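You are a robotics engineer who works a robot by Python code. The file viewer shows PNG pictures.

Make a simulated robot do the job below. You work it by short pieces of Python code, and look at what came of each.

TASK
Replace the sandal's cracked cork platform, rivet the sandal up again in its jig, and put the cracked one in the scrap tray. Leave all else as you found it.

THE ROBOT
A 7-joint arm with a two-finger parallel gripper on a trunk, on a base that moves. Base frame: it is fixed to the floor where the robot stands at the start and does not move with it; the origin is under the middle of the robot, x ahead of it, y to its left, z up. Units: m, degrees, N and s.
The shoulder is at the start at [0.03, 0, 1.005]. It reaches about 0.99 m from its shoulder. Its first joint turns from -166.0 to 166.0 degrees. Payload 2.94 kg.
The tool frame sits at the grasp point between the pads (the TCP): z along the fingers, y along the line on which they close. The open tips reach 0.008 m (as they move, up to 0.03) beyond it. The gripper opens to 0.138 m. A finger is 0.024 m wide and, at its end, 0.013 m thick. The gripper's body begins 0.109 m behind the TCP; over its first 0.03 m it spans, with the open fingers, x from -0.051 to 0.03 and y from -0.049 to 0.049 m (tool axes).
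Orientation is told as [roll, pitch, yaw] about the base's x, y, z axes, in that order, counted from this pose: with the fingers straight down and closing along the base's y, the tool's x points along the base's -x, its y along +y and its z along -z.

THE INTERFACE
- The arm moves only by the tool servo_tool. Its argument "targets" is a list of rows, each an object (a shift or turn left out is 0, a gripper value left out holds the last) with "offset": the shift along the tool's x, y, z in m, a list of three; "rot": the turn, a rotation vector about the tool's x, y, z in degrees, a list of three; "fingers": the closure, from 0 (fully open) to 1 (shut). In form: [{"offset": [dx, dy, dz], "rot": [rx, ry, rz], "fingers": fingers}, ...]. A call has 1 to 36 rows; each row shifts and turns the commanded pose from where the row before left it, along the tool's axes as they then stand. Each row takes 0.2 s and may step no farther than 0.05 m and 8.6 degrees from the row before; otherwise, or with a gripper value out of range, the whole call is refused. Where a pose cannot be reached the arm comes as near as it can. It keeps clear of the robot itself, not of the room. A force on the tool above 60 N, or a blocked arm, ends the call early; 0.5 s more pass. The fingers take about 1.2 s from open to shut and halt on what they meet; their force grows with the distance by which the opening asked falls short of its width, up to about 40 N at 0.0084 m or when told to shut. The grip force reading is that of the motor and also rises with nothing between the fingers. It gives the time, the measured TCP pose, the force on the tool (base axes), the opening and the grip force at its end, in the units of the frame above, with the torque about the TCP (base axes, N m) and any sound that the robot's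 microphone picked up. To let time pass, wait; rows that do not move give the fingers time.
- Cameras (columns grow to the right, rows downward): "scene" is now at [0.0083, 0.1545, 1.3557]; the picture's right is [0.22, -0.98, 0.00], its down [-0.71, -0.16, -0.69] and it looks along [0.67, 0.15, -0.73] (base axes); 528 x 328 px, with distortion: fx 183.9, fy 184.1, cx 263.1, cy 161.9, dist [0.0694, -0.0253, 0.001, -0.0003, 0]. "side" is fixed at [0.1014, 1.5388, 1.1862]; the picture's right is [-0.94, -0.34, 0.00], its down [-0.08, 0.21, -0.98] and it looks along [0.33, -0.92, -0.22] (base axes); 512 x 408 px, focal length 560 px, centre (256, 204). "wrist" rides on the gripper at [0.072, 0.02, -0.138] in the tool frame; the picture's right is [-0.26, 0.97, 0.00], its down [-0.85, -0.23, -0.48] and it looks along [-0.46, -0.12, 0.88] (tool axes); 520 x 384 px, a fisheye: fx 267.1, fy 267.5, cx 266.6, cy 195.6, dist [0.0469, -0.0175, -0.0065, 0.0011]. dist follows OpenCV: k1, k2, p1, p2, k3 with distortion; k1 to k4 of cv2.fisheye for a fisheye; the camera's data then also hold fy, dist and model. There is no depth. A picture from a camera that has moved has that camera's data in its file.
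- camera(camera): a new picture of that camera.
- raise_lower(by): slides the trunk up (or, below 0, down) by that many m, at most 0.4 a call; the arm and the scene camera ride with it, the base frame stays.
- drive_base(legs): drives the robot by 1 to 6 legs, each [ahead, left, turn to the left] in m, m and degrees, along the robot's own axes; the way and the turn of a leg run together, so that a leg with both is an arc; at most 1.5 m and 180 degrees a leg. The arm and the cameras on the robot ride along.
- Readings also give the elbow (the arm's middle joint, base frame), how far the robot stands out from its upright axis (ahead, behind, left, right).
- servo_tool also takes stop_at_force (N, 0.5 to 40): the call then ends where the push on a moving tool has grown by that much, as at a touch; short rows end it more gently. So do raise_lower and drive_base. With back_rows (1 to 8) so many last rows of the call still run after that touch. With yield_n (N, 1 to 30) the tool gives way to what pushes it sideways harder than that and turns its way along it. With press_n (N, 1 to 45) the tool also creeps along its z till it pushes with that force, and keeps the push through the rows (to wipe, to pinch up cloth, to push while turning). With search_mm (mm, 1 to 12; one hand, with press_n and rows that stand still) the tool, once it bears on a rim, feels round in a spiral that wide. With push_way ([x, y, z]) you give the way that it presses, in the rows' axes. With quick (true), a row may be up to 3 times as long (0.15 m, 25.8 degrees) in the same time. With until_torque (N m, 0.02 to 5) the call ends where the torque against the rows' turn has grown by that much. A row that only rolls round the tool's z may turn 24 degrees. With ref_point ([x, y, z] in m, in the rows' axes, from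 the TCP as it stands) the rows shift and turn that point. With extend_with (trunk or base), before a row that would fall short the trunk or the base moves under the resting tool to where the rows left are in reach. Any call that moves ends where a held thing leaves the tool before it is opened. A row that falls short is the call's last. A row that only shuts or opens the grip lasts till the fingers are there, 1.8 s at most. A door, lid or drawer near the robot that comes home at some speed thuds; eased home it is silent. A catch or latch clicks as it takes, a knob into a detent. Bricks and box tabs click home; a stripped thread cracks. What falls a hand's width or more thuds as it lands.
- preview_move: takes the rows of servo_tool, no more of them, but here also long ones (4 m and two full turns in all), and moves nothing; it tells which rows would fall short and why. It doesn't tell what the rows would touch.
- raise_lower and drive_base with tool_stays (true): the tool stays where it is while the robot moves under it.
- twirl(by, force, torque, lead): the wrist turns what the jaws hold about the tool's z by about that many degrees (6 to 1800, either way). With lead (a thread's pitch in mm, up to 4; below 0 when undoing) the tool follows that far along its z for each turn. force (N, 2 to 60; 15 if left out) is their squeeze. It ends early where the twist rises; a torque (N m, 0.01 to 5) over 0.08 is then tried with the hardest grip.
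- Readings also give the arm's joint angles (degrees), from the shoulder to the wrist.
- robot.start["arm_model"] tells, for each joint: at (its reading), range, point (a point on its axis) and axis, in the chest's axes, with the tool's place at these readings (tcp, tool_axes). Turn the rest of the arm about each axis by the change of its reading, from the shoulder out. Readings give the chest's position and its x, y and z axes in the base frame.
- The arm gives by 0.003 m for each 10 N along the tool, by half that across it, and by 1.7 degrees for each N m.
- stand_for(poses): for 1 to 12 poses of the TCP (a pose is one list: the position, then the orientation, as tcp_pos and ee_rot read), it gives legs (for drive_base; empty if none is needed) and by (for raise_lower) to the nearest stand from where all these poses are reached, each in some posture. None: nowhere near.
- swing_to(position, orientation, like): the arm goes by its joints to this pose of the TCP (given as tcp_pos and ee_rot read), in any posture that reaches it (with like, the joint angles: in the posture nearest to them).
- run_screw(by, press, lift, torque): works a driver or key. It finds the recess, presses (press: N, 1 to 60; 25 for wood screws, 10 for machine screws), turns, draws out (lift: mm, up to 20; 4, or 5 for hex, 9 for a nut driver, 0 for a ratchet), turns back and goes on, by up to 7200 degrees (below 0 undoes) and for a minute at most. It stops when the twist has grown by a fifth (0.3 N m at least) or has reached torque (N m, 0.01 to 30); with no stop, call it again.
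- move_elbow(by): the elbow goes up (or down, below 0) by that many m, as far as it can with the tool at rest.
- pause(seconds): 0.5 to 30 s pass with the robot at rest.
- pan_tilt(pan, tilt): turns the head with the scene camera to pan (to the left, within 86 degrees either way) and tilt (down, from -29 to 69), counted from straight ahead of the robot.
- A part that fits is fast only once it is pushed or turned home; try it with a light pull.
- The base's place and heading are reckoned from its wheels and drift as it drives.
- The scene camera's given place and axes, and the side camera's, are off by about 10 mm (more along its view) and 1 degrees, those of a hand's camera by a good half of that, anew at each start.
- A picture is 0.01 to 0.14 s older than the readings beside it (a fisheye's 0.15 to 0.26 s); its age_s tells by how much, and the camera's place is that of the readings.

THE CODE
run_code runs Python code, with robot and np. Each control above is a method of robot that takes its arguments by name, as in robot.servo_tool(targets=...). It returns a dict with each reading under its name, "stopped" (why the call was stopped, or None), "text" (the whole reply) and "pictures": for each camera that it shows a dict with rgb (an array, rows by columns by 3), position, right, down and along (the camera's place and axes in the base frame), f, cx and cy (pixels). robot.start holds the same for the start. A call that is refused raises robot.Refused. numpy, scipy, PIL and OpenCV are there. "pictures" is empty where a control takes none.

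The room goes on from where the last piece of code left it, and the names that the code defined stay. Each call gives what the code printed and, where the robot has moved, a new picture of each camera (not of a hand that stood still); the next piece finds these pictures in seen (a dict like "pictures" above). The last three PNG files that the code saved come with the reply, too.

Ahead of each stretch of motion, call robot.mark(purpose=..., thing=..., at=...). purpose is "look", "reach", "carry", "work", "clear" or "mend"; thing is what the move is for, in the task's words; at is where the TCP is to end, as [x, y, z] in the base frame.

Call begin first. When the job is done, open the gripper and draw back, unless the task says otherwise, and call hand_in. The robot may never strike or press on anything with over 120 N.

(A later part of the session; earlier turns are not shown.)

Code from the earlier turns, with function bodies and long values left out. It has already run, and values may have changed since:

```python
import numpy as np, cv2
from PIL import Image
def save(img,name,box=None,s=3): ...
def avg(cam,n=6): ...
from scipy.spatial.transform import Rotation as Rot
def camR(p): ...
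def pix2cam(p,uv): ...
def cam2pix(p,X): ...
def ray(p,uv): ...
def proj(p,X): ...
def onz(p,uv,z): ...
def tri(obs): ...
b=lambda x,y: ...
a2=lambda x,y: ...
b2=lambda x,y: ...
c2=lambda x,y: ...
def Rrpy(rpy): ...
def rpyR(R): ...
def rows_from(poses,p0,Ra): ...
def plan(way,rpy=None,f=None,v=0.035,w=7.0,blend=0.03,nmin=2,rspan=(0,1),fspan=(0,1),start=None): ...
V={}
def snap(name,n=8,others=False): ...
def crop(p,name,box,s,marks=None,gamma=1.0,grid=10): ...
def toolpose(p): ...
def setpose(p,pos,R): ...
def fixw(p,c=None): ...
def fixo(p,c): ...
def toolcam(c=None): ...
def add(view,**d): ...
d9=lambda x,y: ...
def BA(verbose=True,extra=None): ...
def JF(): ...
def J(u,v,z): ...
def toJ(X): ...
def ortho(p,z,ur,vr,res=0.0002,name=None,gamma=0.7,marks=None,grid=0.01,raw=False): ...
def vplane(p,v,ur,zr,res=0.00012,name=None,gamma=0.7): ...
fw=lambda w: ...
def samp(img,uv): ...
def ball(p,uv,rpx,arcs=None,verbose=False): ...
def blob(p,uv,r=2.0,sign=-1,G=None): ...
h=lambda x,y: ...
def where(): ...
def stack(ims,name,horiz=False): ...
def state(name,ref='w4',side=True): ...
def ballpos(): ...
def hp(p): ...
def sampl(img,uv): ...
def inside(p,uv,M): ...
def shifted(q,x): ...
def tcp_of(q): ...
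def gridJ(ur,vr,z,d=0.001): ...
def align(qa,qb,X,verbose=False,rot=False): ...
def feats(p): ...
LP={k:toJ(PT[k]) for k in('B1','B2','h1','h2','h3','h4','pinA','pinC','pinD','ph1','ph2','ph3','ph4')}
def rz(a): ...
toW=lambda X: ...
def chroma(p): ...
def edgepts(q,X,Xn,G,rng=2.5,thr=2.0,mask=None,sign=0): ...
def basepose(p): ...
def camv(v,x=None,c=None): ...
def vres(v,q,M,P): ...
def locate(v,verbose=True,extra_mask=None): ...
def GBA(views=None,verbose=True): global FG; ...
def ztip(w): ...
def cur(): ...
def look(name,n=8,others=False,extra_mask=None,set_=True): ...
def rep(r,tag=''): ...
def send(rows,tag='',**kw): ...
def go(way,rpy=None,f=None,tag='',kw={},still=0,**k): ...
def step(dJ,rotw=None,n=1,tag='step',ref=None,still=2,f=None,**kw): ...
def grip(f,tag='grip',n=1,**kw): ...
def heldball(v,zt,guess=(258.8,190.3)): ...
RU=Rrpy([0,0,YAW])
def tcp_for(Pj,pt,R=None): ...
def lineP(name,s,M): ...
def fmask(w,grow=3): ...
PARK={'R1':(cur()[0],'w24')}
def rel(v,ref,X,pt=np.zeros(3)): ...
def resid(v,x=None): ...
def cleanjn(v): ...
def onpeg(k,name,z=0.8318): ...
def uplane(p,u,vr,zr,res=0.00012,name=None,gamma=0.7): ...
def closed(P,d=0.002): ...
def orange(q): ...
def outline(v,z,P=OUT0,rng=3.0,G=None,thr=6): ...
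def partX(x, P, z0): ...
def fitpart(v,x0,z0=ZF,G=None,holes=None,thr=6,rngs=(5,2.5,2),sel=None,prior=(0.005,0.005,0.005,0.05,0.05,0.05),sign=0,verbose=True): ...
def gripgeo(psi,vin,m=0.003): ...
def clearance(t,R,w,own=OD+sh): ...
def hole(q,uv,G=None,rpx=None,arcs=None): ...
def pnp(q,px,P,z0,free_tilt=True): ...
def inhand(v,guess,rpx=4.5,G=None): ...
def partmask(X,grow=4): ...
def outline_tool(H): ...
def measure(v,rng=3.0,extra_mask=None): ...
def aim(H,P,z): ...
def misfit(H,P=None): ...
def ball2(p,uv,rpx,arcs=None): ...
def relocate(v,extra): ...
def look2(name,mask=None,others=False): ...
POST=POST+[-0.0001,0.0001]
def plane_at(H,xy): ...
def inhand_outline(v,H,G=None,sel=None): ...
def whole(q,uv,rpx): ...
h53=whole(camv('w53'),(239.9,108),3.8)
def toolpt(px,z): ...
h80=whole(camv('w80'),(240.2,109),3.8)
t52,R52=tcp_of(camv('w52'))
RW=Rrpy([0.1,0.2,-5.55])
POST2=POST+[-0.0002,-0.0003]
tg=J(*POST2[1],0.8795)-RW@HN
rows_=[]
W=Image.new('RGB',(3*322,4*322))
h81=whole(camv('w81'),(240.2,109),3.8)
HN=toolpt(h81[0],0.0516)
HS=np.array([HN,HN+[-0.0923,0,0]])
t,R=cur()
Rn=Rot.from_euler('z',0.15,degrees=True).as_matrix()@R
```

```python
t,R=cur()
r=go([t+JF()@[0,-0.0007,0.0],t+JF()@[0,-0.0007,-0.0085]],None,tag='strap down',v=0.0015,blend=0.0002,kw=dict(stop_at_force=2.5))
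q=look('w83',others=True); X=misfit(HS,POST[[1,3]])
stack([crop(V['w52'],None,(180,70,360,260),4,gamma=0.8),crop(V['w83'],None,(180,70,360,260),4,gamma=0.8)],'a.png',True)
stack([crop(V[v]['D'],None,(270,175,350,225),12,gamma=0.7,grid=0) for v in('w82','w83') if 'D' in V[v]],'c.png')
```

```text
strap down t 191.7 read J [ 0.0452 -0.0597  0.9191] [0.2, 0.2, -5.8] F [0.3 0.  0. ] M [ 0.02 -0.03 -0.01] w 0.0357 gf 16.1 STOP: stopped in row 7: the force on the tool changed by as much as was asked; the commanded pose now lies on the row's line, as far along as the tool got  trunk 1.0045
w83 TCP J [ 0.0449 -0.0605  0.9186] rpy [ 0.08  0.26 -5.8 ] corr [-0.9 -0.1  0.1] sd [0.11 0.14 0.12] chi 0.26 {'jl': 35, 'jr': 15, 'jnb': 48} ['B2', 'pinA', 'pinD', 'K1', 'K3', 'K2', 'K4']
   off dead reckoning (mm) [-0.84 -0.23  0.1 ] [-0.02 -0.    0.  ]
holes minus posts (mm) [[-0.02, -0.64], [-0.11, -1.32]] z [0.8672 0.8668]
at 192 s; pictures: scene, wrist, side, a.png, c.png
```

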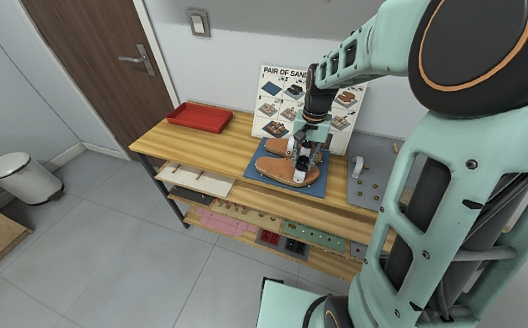

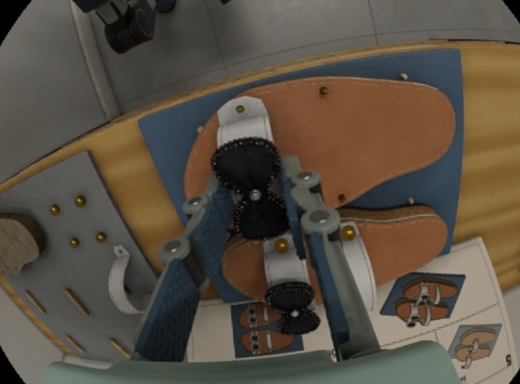

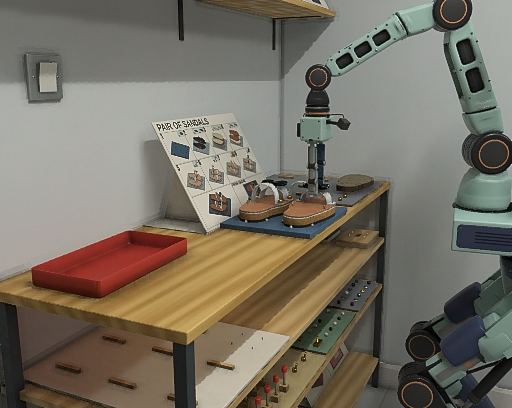

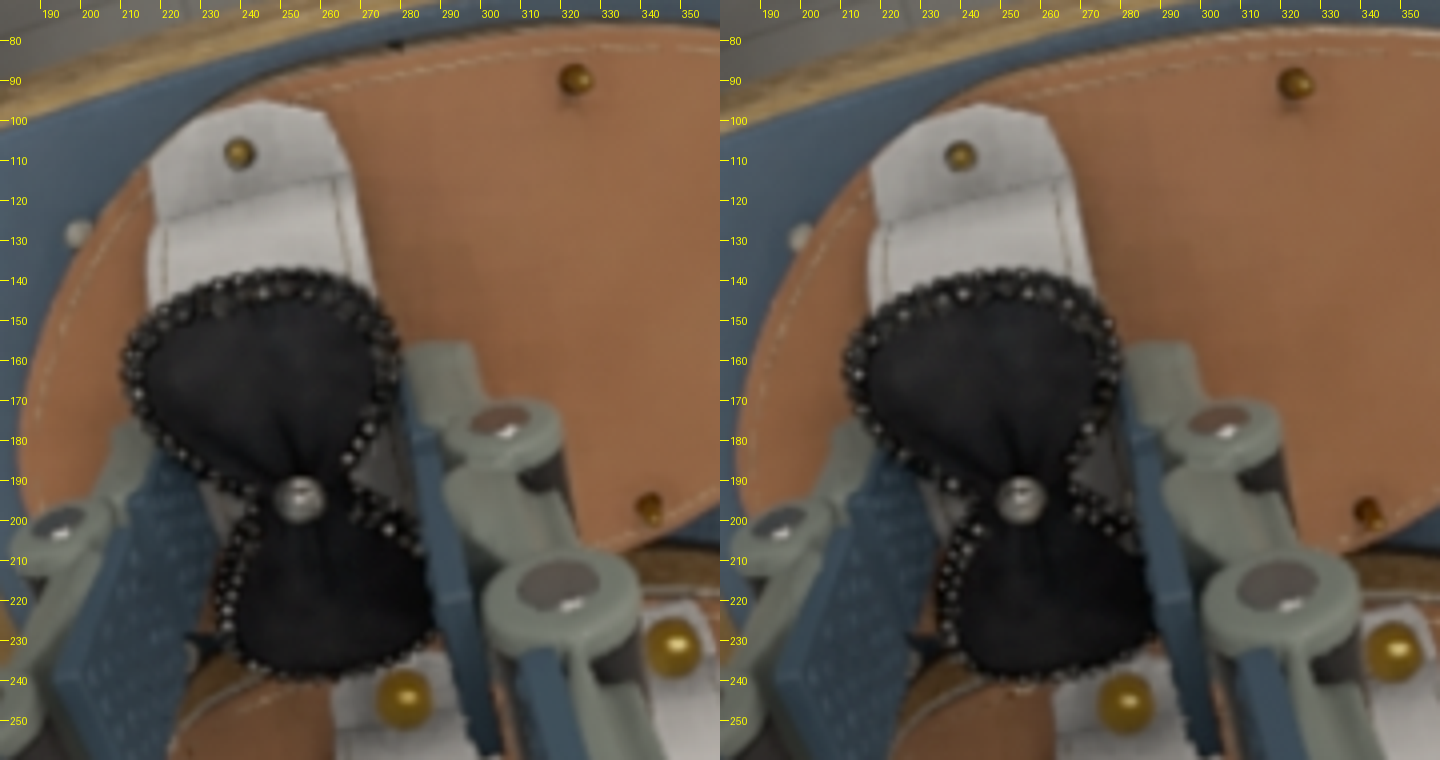

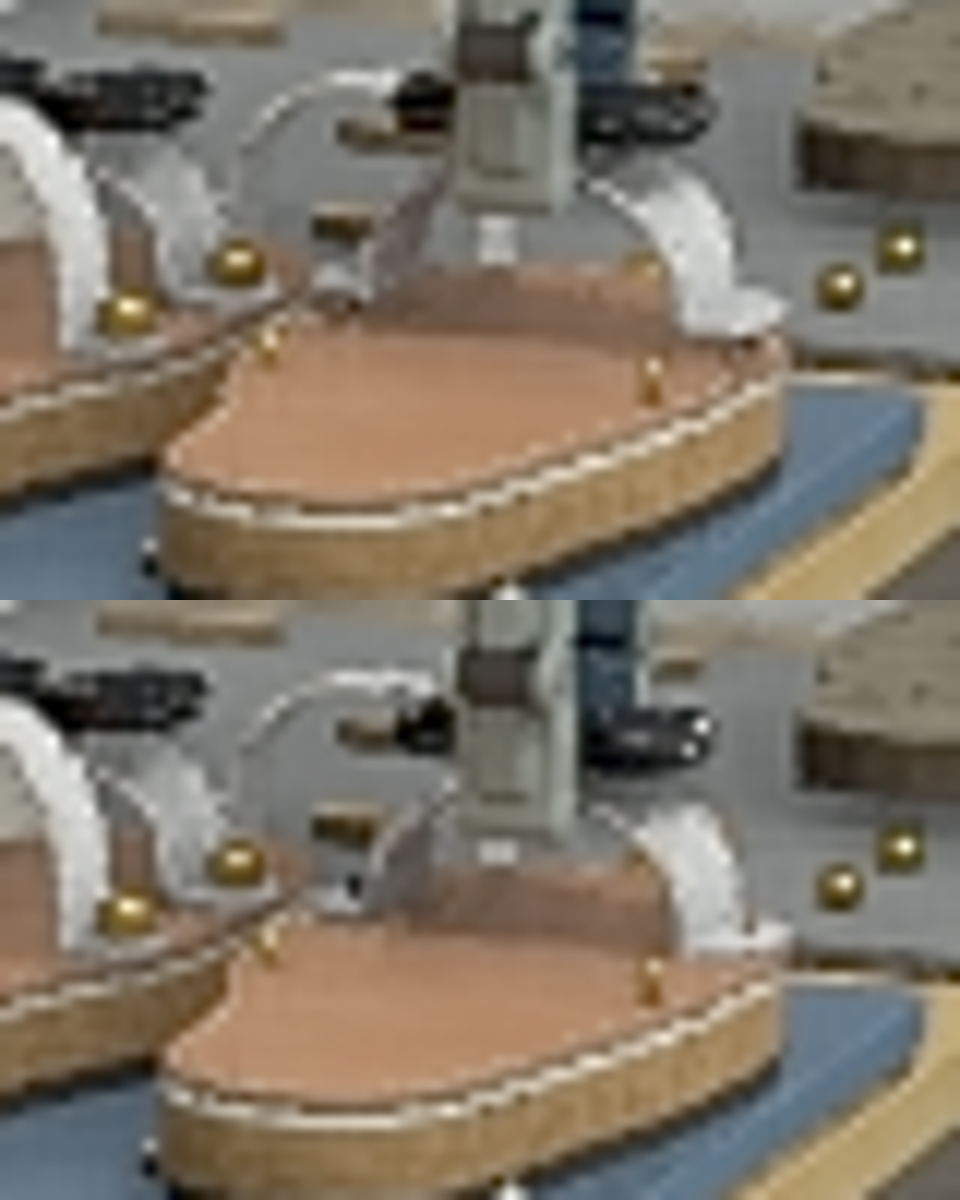

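```python
t,R=cur(); (tS,RS),_=PARK['S1']
robot.mark(purpose='clear',thing='wide toe strap with its bow',at=[float(x) for x in t+[0,0,0.035]])
r=grip(fw(0.052),'release')
robot.mark(purpose='reach',thing='narrow strap',at=[float(x) for x in tS])
r=go([t+[0,0,0.042],tS+[0,0,0.05],tS+[0,0,0.019]],RS,fw(0.036),tag='to narrow strap',blend=0.016,v=0.035,fspan=(0.35,0.8),still=3)
q=look('w84',others=True)
crop(V['w84'],'a.png',(0,0,520,384),2.5,gamma=0.8,grid=20)
stack([crop(V[v],None,(200,80,320,260),4,gamma=0.8) for v in ('w48','w49','w50')],'b.png',True)
```

```text
release t 192.3 read J [ 0.0452 -0.0598  0.9191] [0.2, 0.2, -5.8] F(mean) [-0.   0.3  0.1] M [ 0.    0.   -0.01] w 0.052 gf 0.0   trunk 1.0045
to narrow strap t 195.2 read J [ 0.1642 -0.2561  0.9184] [0.5, -0.2, -5.1] F(mean) [-0.2 -0.1 -0.2] M [-0.01  0.01  0.  ] w 0.0363 gf 0.1   trunk 1.0045
w84 TCP J [ 0.1656 -0.2573  0.9183] rpy [ 0.48 -0.12 -4.98] corr [ 0.5 -0.6 -0.1] sd [0.15 0.22 0.21] chi 0.74 {'mn': 21} ['B2', 'K1', 'K3', 'K2', 'K4']
   off dead reckoning (mm) [1.25 0.25 1.57] [ 0.1  -0.17  0.36]
at 195 s; pictures: scene, wrist, side, a.png, b.png
```

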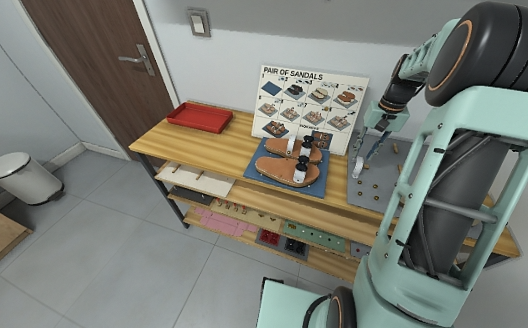

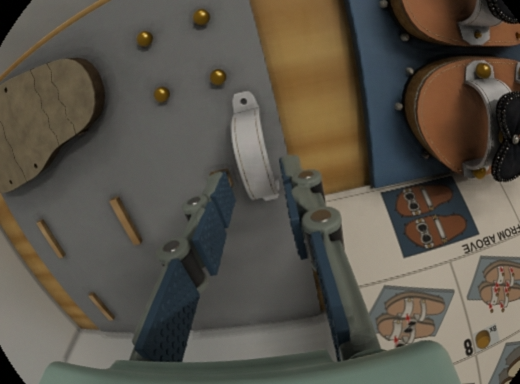

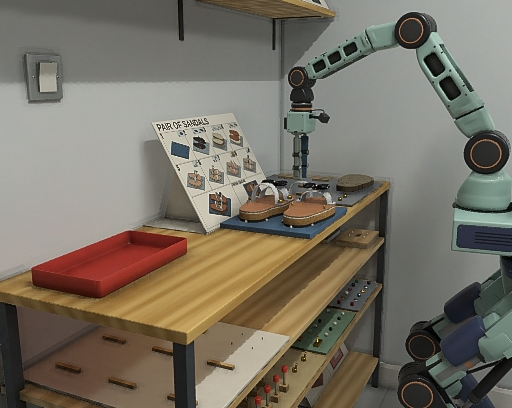

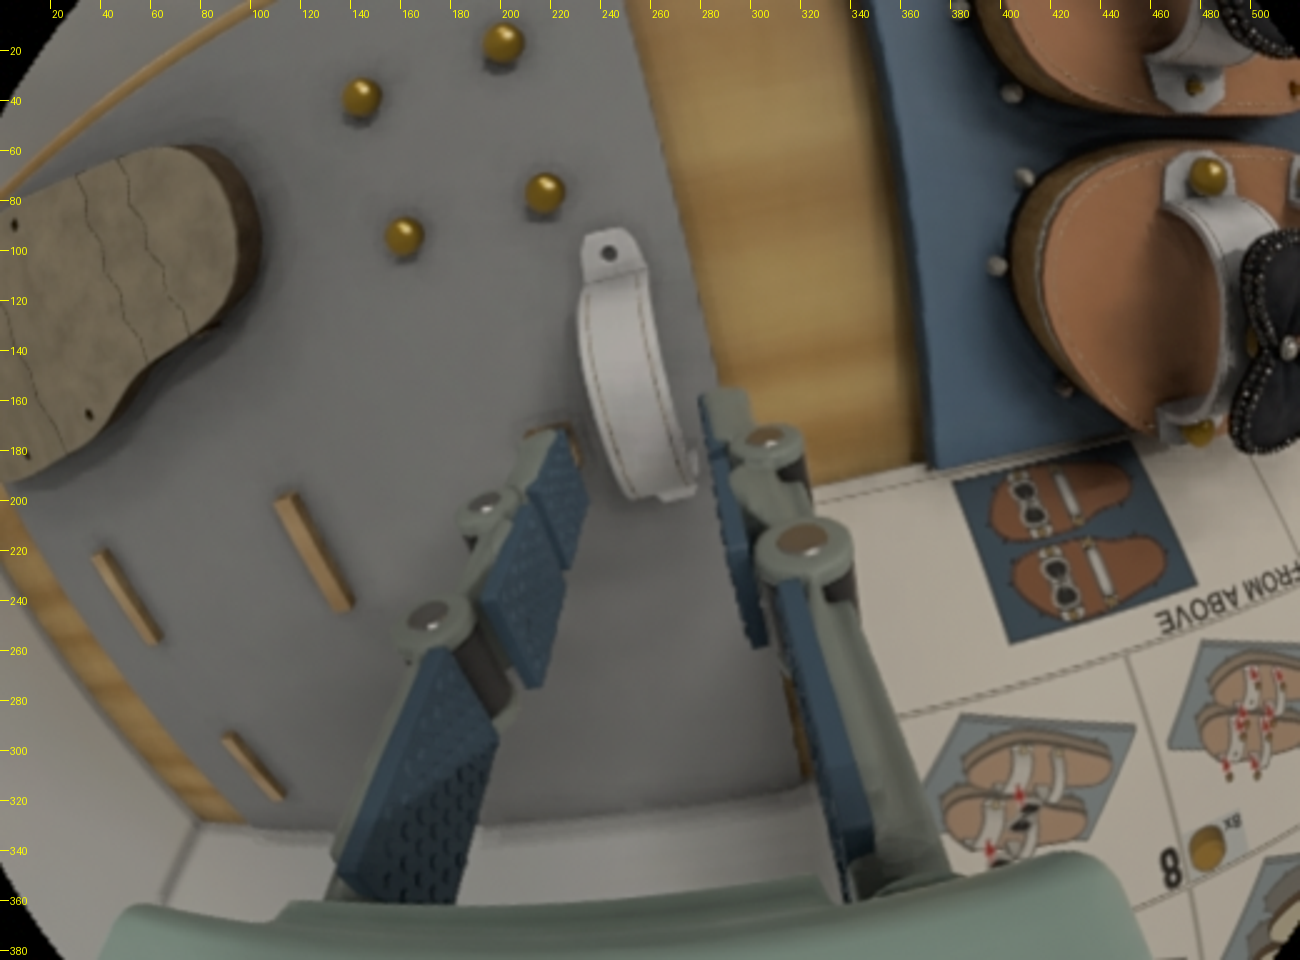

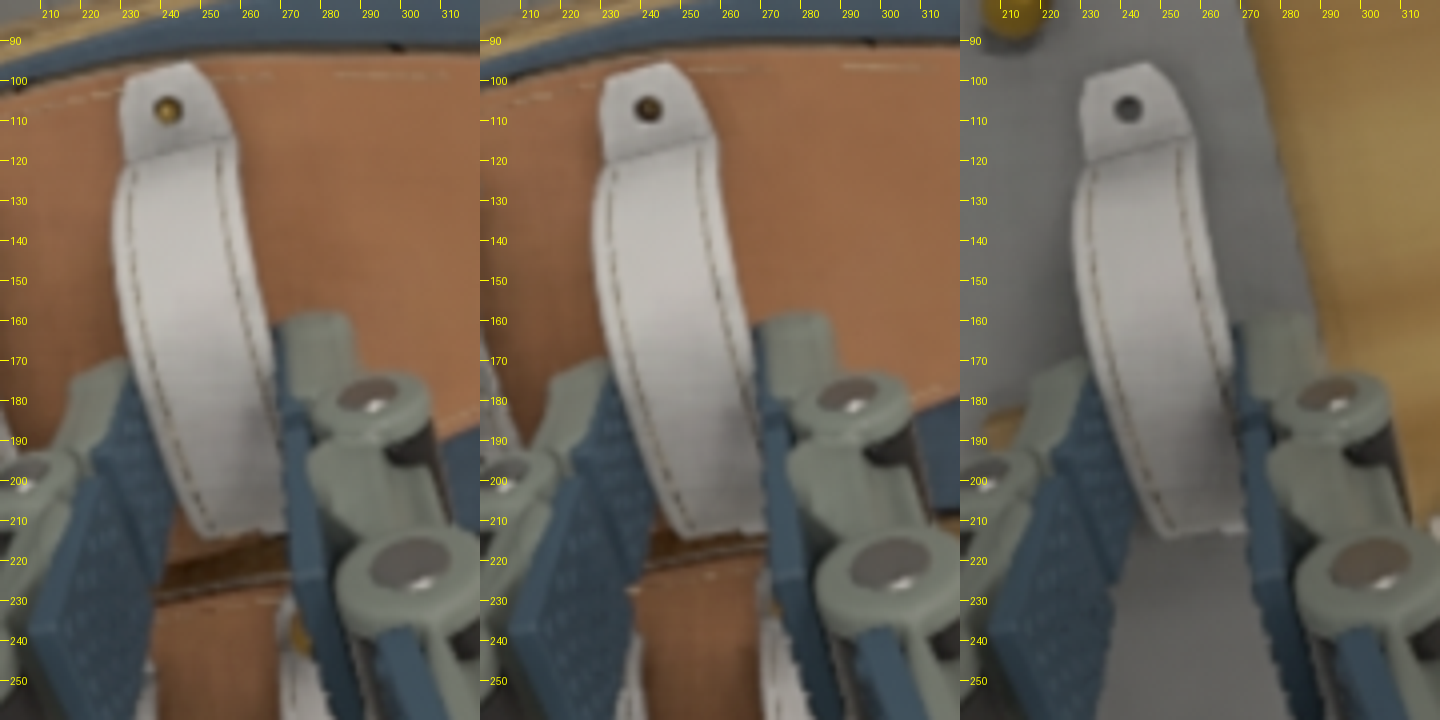

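```python
h50=whole(camv('w50'),(242,107),3.5); h84=whole(camv('w84'),(243.5,101),3.2); h48=whole(camv('w49'),(242,107),3.5)
print(toJ(onz(camv('w50'),h50[0],0.8288)),toJ(onz(camv('w84'),h84[0],0.8288)))
t,R=cur(); tg=tS+JF()@[0.0004,0,0.0]; Rn=Rot.from_rotvec(0.6*Rot.from_matrix(RS@R.T).as_rotvec()).as_matrix()@R
r=go([tg],Rn,tag='down',v=0.012,kw=dict(stop_at_force=4))
if not r['stopped']:
    r=send([{'fingers':fw(0.025)},{'fingers':fw(0.018)},{},{}],'grip narrow strap')
q=look('w85')
h85=whole(q,(242,107),3.5); print(h48,h50,h85)
stack([crop(V[v],None,(200,80,320,260),5,gamma=0.8) for v in ('w50','w85')],'a.png',True)
```

```text
[[ 0.1196 -0.2583  0.8288]] [[ 0.1195 -0.258   0.8288]]
down t 196.4 read J [ 0.1643 -0.2567  0.8968] [0.5, -0.2, -5.1] F [0.2 0.4 0.1] M [0.01 0.02 0.  ] w 0.0363 gf 0.0   trunk 1.0045
grip narrow strap t 197.5 read J [ 0.1643 -0.2567  0.8967] [0.6, -0.1, -5.2] F(mean) [-0.   0.1  0.2] M [0.05 0.01 0.  ] w 0.022 gf 14.5   trunk 1.0045
w85 TCP J [ 0.164  -0.2562  0.8972] rpy [ 0.5  -0.04 -4.98] corr [0.8 0.3 1. ] sd [0.13 0.19 0.22] chi 0.81 {'mn': 14} ['B2', 'K3', 'K2', 'K4']
   off dead reckoning (mm) [-0.62  1.3  -0.56] [ 0.09 -0.02  0.21]
(array([242.2636, 107.4375]), np.float64(3.4747012933266084), np.float64(0.09495758075433014)) (array([242.165 , 107.4294]), np.float64(3.660035300307067), np.float64(0.04355630360744689)) (array([240.7776, 108.0516]), np.float64(3.585042040655864), np.float64(0.020059529948624366))
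at 198 s; pictures: scene, wrist, side, a.png
```

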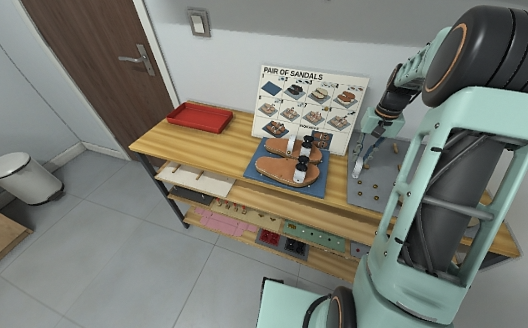

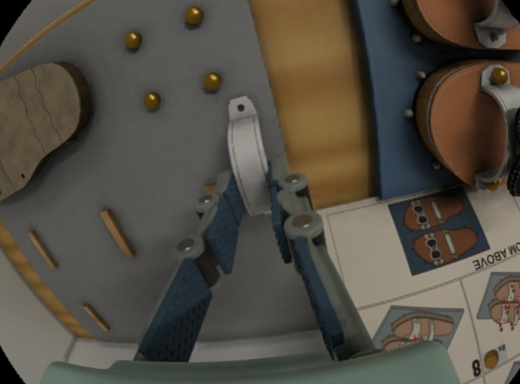

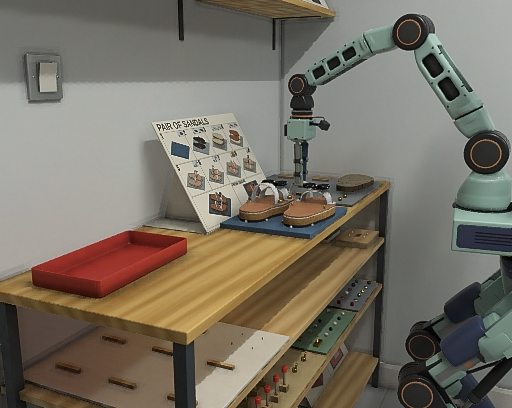

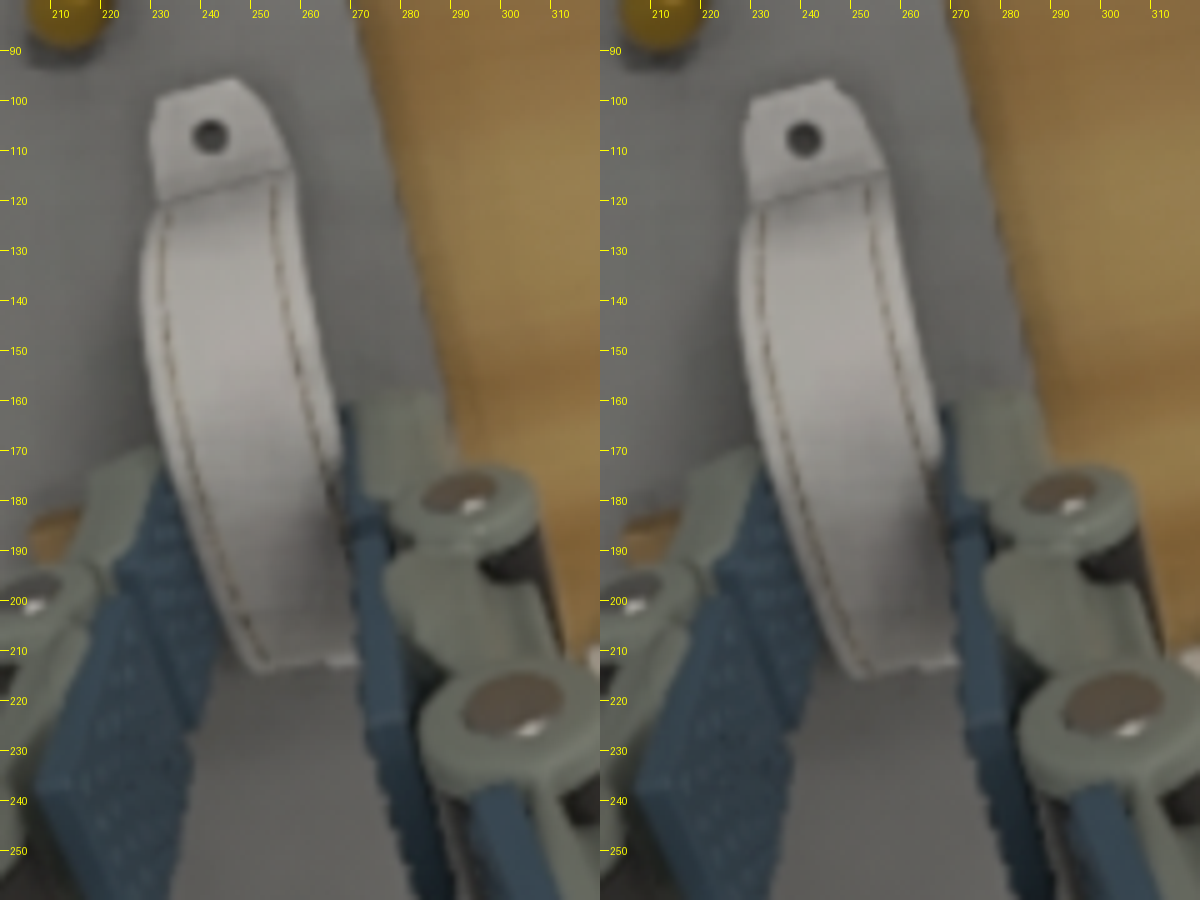

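```python
t48,R48=tcp_of(camv('w48')); HN48=toolpt(h48[0],0.0676); print('near hole when taken off',toJ(t48+R48@HN48),'far',toJ(t48+R48@(HN48-[0.0882,0,0])))
HN=toolpt(h85[0],0.067); print(HN48,HN)
RN=Rrpy([0.3,0.0,-5.5]); tg=J(-0.0001,0.0002,0.8795)-RN@HN; print(toJ(tg))
robot.mark(purpose='carry',thing='narrow strap',at=[float(x) for x in tg-[0,0,0.0125]])
t,R=cur()
r=go([t+[0,0,0.04],J(0.075,-0.17,0.996),tg+[0,0,0.052],tg],RN,tag='carry narrow strap',blend=0.022,v=0.033,still=3)
q=look('w86',others=True)
h86=whole(q,h85[0],3.5); print(h86); HN=toolpt(h86[0],0.067); HS=np.array([HN,HN+[-0.0882,0,0]]); X=misfit(HS,POST[[0,2]])
stack([crop(V[v],None,(200,80,320,260),5,gamma=0.8) for v in ('w49','w86')],'a.png',True)
```

```text
near hole when taken off [-0.0002  0.0003  0.8673] far [0.088  0.0006 0.8666]
[ 0.0447 -0.0006  0.0676] [ 0.0447 -0.0017  0.067 ]
[0.0446 0.0017 0.9465]
carry narrow strap t 201.0 read J [0.0456 0.0039 0.9452] [0.3, 0.0, -5.7] F(mean) [ 0.  -0.1 -0.6] M [ 0.03 -0.01  0.01] w 0.022 gf 14.5   trunk 1.0045
w86 TCP J [0.0462 0.0025 0.9453] rpy [ 0.26  0.09 -5.75] corr [ 0.8 -0.5  0. ] sd [0.15 0.18 0.17] chi 0.26 {'jl': 35, 'jr': 21, 'jnb': 48} ['pinA', 'pinD', 'K1', 'K3', 'K2', 'K4']
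   off dead reckoning (mm) [ 1.66  0.69 -1.2 ] [-0.03  0.1  -0.25]
(array([240.7737, 107.8639]), np.float64(3.5038237204799207), np.float64(0.01624829003162631))
holes minus posts (mm) [[1.55, 0.69], [1.25, 0.21]] z [0.8784 0.8782]
at 201 s; pictures: scene, wrist, side, a.png
```

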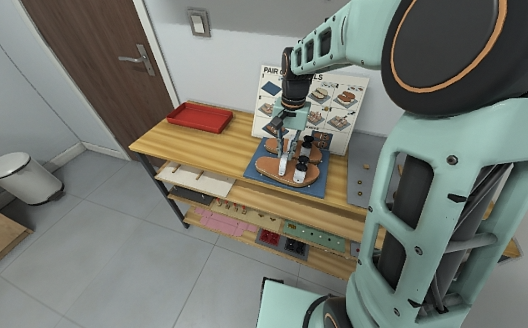

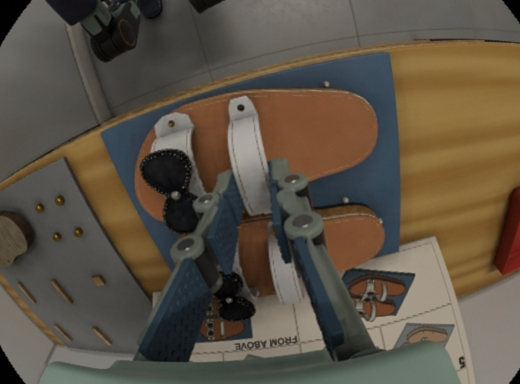

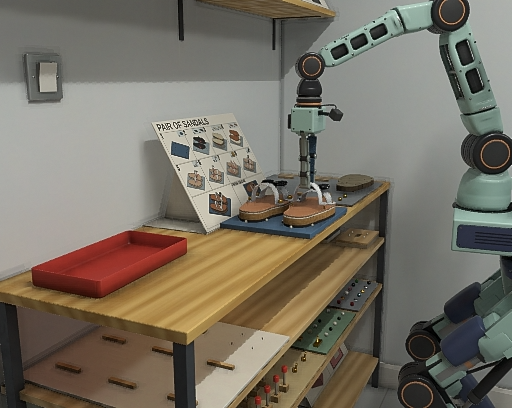

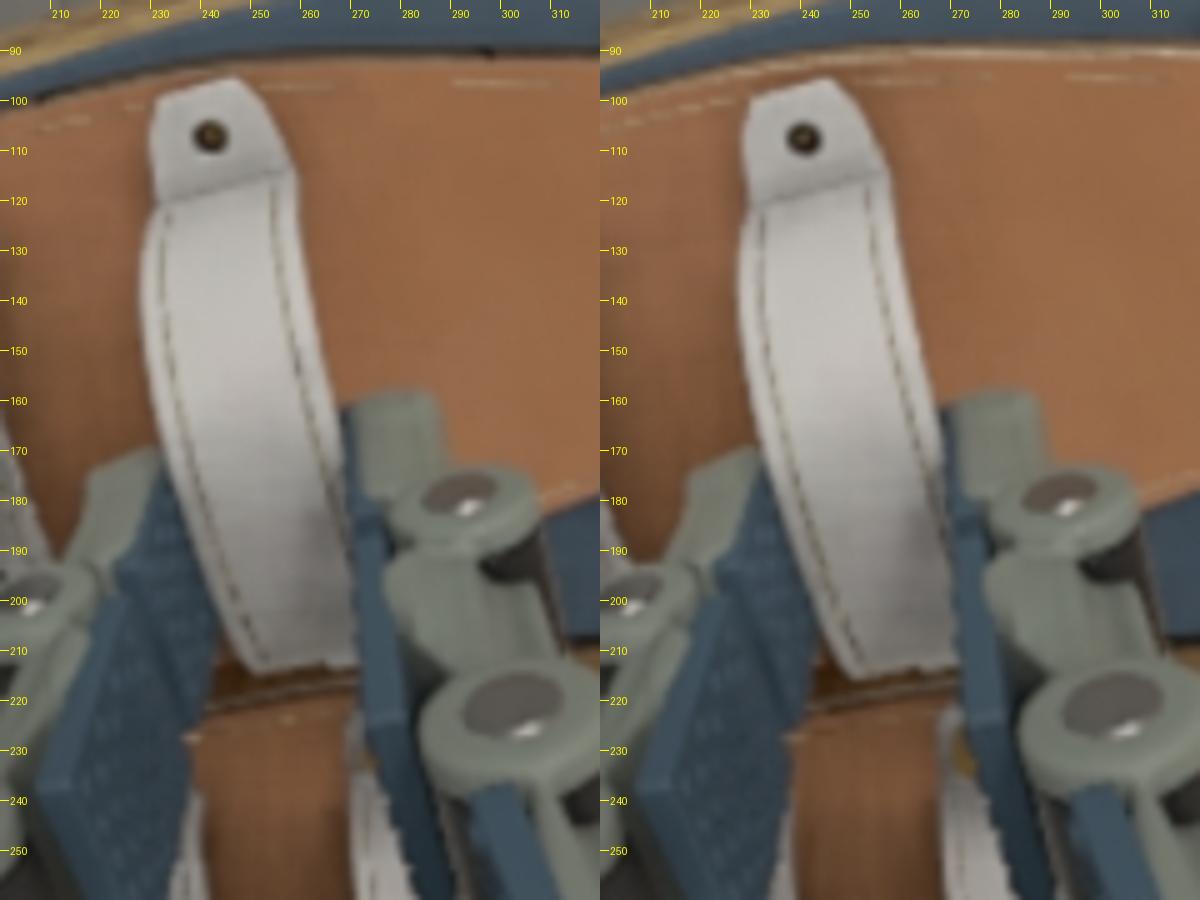

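```python
r=step([-0.0010,-0.0003,-0.002],rotw=[0,0,0.1],n=2,tag='align',still=3,stop_at_force=2.5)
q=look('w87'); X=misfit(HS,POST[[0,2]]); e=(X[:,:2]-POST[[0,2]]+[0,0.0001]).mean(0); print(e)
if np.abs(e).max()<0.0006:
    r=step([0,0,-0.0115],n=6,tag='strap down',still=0,stop_at_force=2.5)
    q=look('w88',others=True); X=misfit(HS,POST[[0,2]])
    stack([crop(V[v],None,(200,80,320,260),5,gamma=0.8) for v in ('w48','w88')],'a.png',True)
    crop(V['w88']['D'],'c.png',(270,175,350,225),14,gamma=0.7,grid=0)
```

```text
align t 202.2 read J [0.0455 0.0015 0.9443] [0.3, 0.0, -5.7] F(mean) [ 0.1 -0.  -0.2] M [-0.    0.01  0.  ] w 0.022 gf 13.9   trunk 1.0045
w87 TCP J [0.0454 0.0011 0.9442] rpy [ 0.29  0.01 -5.7 ] corr [-0.6 -0.  -0.2] sd [0.14 0.19 0.17] chi 0.25 {'jl': 35, 'jr': 21, 'jnb': 48} ['pinA', 'pinD', 'K1', 'K3', 'K2', 'K4']
   off dead reckoning (mm) [ 0.19 -1.06  0.88] [ 0.02 -0.08 -0.05]
holes minus posts (mm) [[0.83, -0.67], [0.54, -1.08]] z [0.8772 0.8772]
[ 0.0007 -0.0008]
at 202 s; pictures: scene, wrist, side
```

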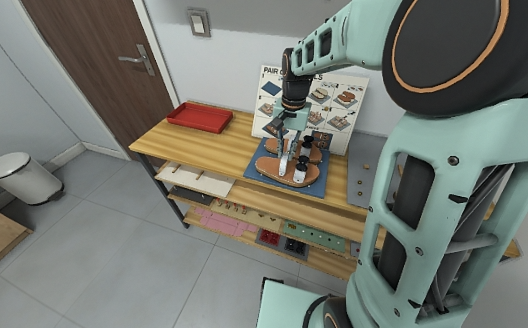

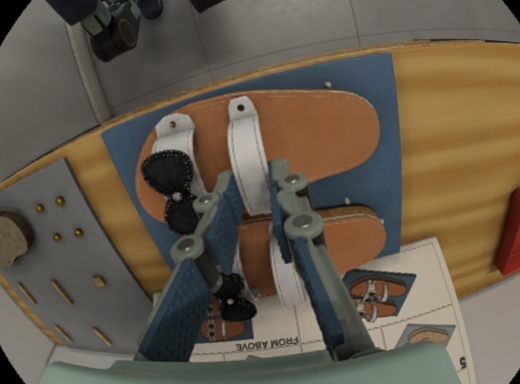

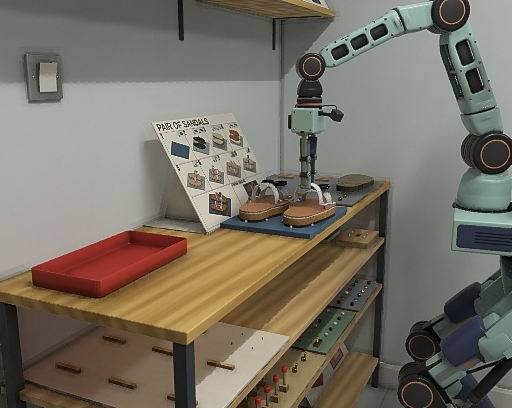

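```python
t,R=cur()
r=go([t+JF()@[-0.0006,0.0002,-0.001],t+JF()@[-0.0006,0.0003,-0.012]],None,tag='strap down',v=0.002,blend=0.0003,kw=dict(stop_at_force=2.5))
q=look('w88',others=True); X=misfit(HS,POST[[0,2]])
stack([crop(V[v],None,(200,80,320,260),5,gamma=0.8) for v in ('w48','w88')],'a.png',True)
crop(V['w88']['D'],'c.png',(270,175,350,225),14,gamma=0.7,grid=0)
```

```text
strap down t 204.3 read J [0.0454 0.0018 0.9343] [0.3, -0.1, -5.7] F [0.6 0.6 0.9] M [ 0.03 -0.05 -0.01] w 0.022 gf 13.8 STOP: stopped in row 8: the force on the tool changed by as much as was asked; the commanded pose now lies on the row's line, as far along as the tool got  trunk 1.0045
w88 TCP J [0.0444 0.0017 0.9341] rpy [ 0.28 -0.06 -5.74] corr [-0.3  0.5  0. ] sd [0.13 0.17 0.16] chi 0.2 {'jl': 35, 'jr': 21, 'jnb': 48} ['pinA', 'pinD', 'K1', 'K3', 'K2', 'K4']
   off dead reckoning (mm) [-0.34  0.45  0.02] [ 0.   -0.    0.01]
holes minus posts (mm) [[-0.05, -0.01], [-0.34, -0.47]] z [0.867  0.8671]
at 204 s; pictures: scene, wrist, side, a.png, c.png
```

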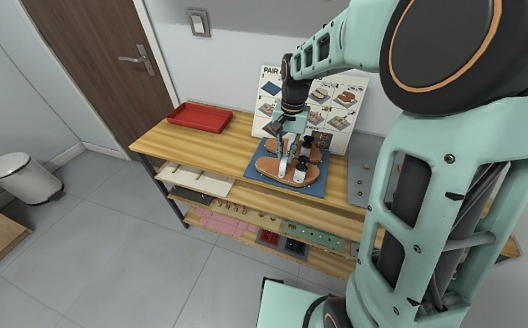

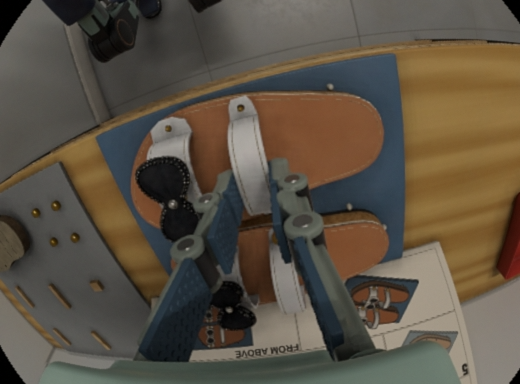

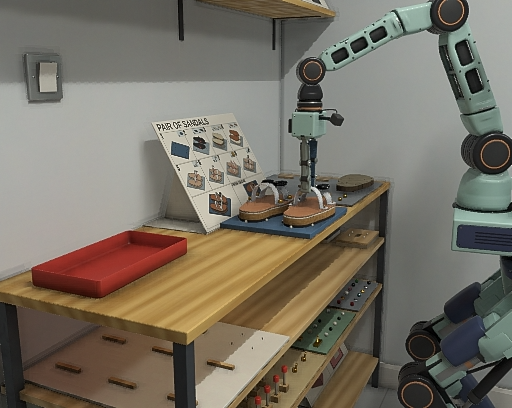

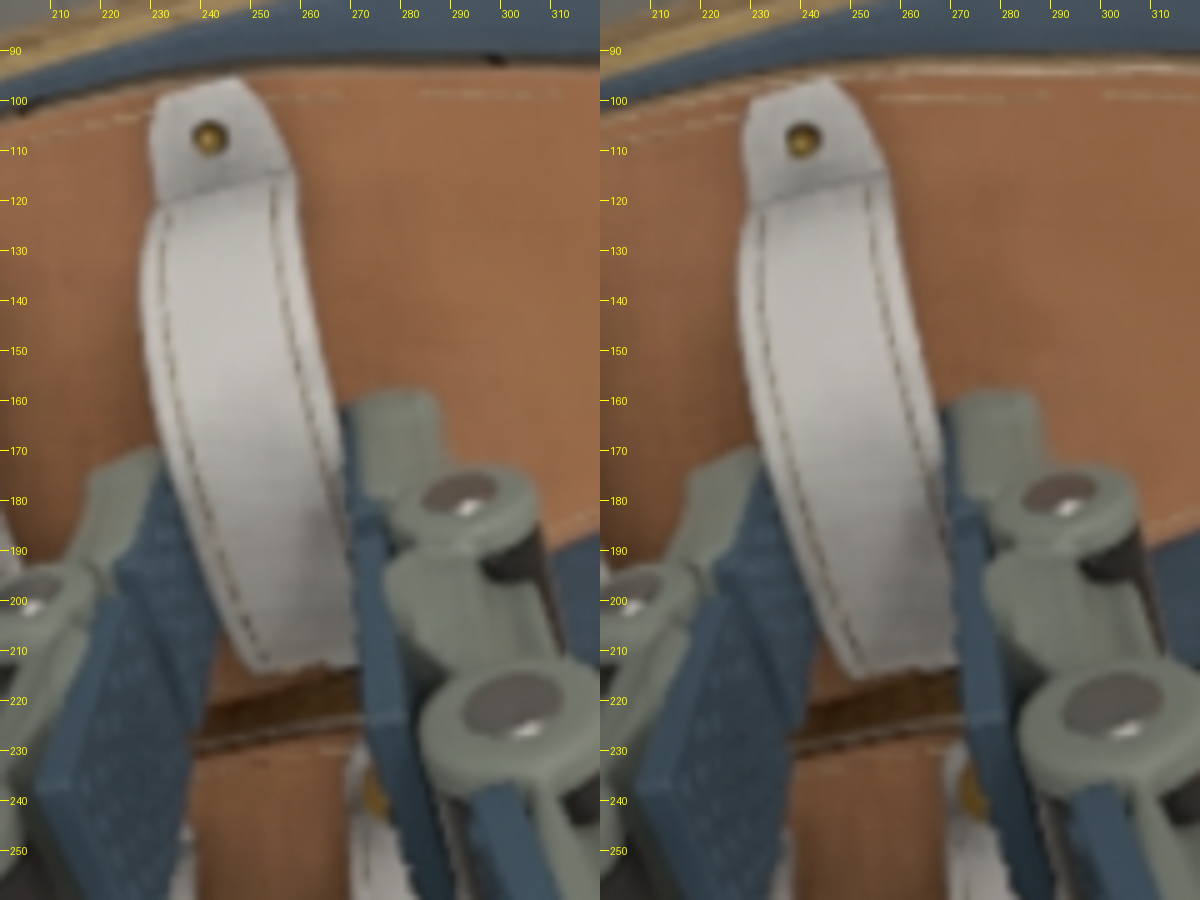

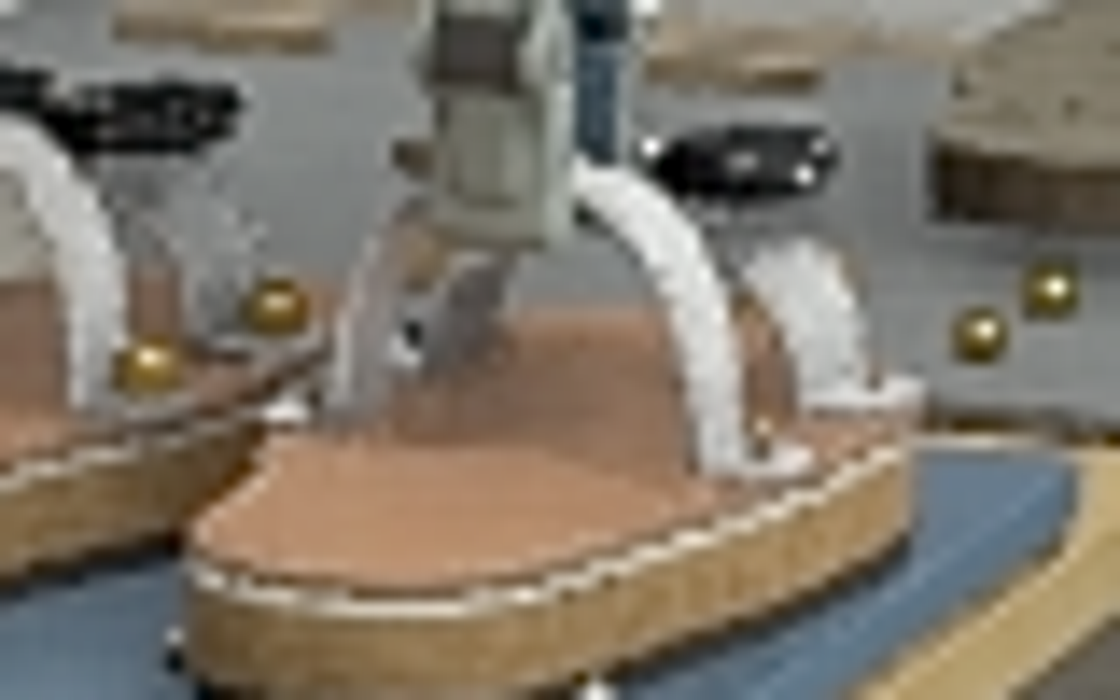

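```python
POST=np.array([(-0.0002,0.0003),(-0.0015,-0.0603),(0.0882,0.0006),(0.0907,-0.0600)])
ZB=0.0268
def capgrip(k,side): return tcp_for(LP[k],np.array([side*0.0062,0,ZB]))
t,R=cur(); tg=capgrip('K1',-1); print(toJ(tg))
robot.mark(purpose='clear',thing='narrow strap',at=[float(x) for x in t+[0,0,0.025]])
r=grip(fw(0.034),'release')
robot.mark(purpose='reach',thing='rivet cap 1',at=[float(x) for x in tg])
r=go([t+[0,0,0.027],J(0.042,-0.13,0.96),tg+[0,0,0.05],tg+[0,0,0.012]],RU,fw(0.021),tag='to cap 1',blend=0.02,v=0.035,fspan=(0.3,0.7),still=3)
q=look('w89',others=True); print('to go',(tg-cur()[0])@JF())
crop(V['w89'],'a.png',(0,0,520,384),2.5,gamma=0.8,grid=20)
```

```text
[ 0.0365 -0.2723  0.8576]
release t 205.0 read J [0.0432 0.0032 0.934 ] [0.3, -0.1, -5.7] F(mean) [ 0.3  0.1 -0.1] M [ 0.01 -0.01  0.01] w 0.0343 gf 0.5   trunk 1.0045
to cap 1 t 208.0 read J [ 0.0353 -0.2731  0.8704] [-0.1, 0.2, -5.5] F(mean) [ 0.   0.1 -0.7] M [ 0.02 -0.04 -0.02] w 0.0211 gf 0.0   trunk 1.0045
w89 TCP J [ 0.0349 -0.2729  0.8712] rpy [-0.09  0.27 -5.56] corr [-0.1 -0.6  1.2] sd [0.13 0.1  0.49] chi 0.31 {'jnb': 20, 'ml': 12, 'mnb': 52} ['K1']
   off dead reckoning (mm) [-1.61 -0.58  1.57] [-0.06  0.28  0.14]
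to go [ 0.0016  0.0006 -0.0136]
at 208 s; pictures: scene, wrist, side, a.png
```

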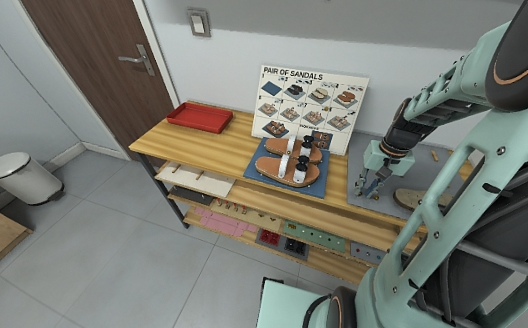

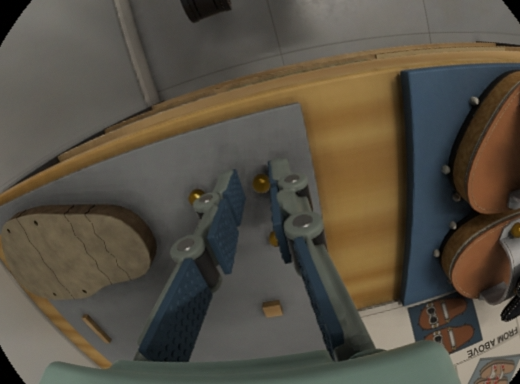

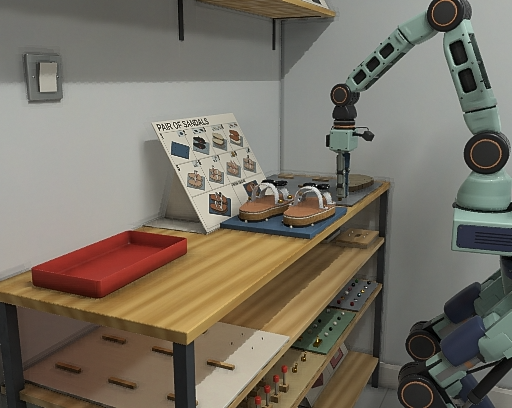

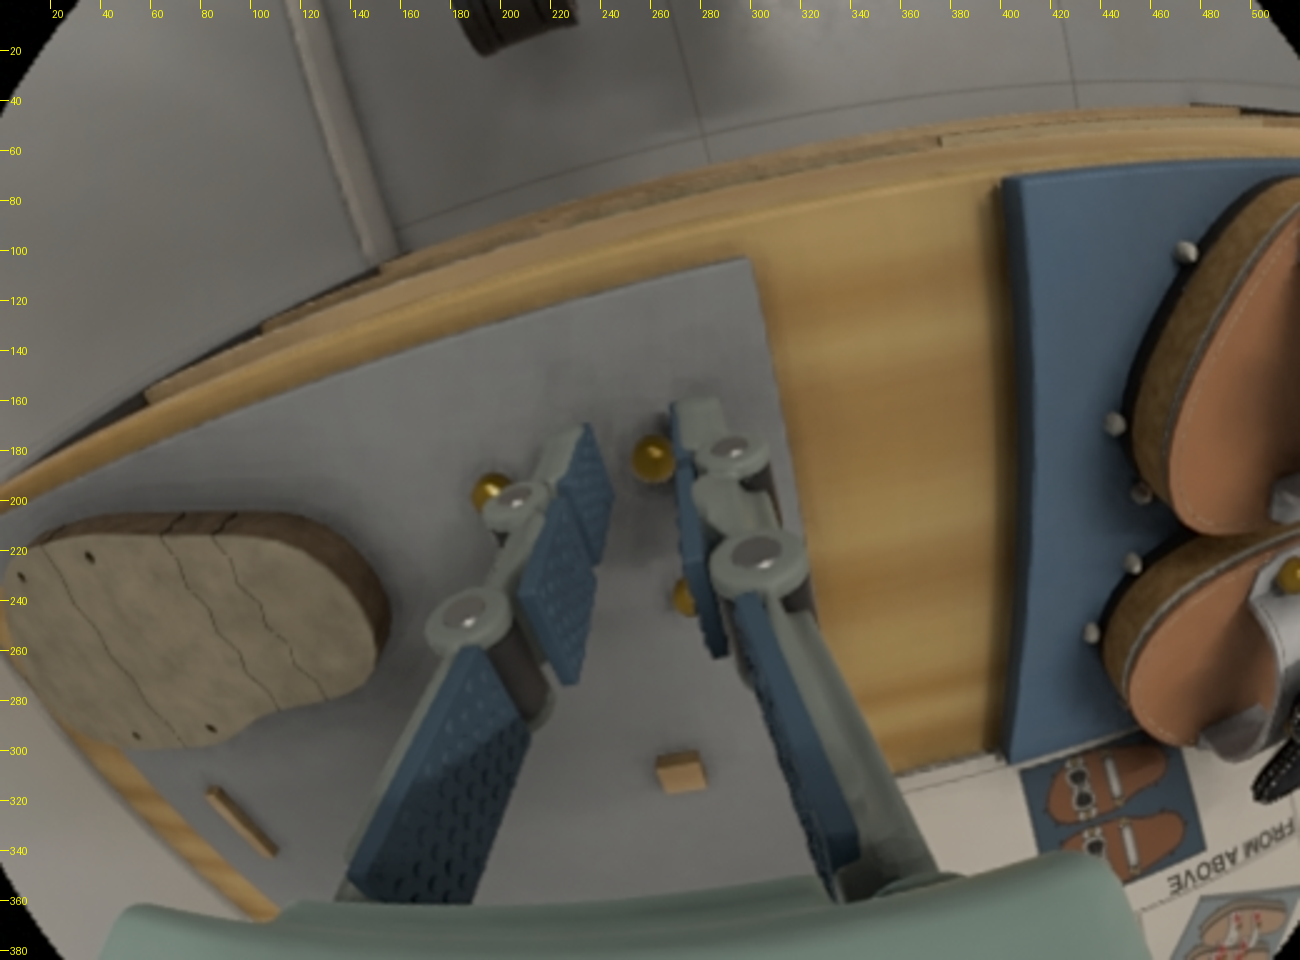

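```python
def ballpx(v,guess,rp=9.6): 
    q=camv(v); return ball(q,guess,rp,arcs=[(80,285)])
for v in ('w22','w24','w31','w40','w46'):
    g=proj(toolcam(),np.array([-0.006 if v<'w35' else 0.0065,0,0.025]))[0]; c,r_=ballpx(v,g); print(v,c.round(2),round(r_,2),toolpt(c,0.025),toJ(tcp_of(camv(v))[0]))
r=step([0.0011,0.0002,-0.0131],n=4,tag='down',still=3,stop_at_force=3)
q=look('w90'); t,R=cur(); print('cap in tool',R.T@(toW(LP['K1'])[0]-t))
c,r_=ballpx('w90',proj(q,toW(LP['K1']))[0]); print(c,r_,toolpt(c,ZB))
stack([crop(V[v],None,(220,150,310,230),8,gamma=0.7) for v in ('w24','w90')],'a.png',True)
```

```text
w22 [258.64 190.8 ] 9.01 [-0.0062 -0.0002  0.025 ] [ 0.0385 -0.272   0.8727]
w24 [259.53 190.29] 9.76 [-0.006   0.0005  0.025 ] [ 0.0363 -0.2721  0.8562]
w31 [258.73 188.98] 9.13 [-0.0049  0.0002  0.025 ] [ 0.0383 -0.3217  0.8592]
w40 [254.24 173.14] 10.15 [0.0072 0.0005 0.025 ] [ 0.1012 -0.2722  0.8572]
w46 [253.64 172.55] 9.89 [0.0077 0.0002 0.025 ] [ 0.1004 -0.3238  0.8581]
down t 209.6 read J [ 0.0383 -0.2702  0.8588] [-0.1, 0.2, -5.5] F(mean) [-0.2 -0.   0.4] M [ 0.02 -0.01  0.  ] w 0.0211 gf 0.1   trunk 1.0045
w90 TCP J [ 0.0374 -0.2717  0.8583] rpy [-0.1   0.16 -5.54] corr [-0.8 -1.  -0.1] sd [0.11 0.09 0.39] chi 0.3 {'jnb': 18, 'ml': 11, 'mnb': 52} ['K1']
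   off dead reckoning (mm) [1.41 1.03 0.2 ] [-0.02 -0.1   0.02]
cap in tool [-0.0053 -0.0006  0.0275]
[258.8931 188.0478] 9.771485128636062 [-0.0051  0.0002  0.0268]
at 210 s; pictures: scene, wrist, side, a.png
```

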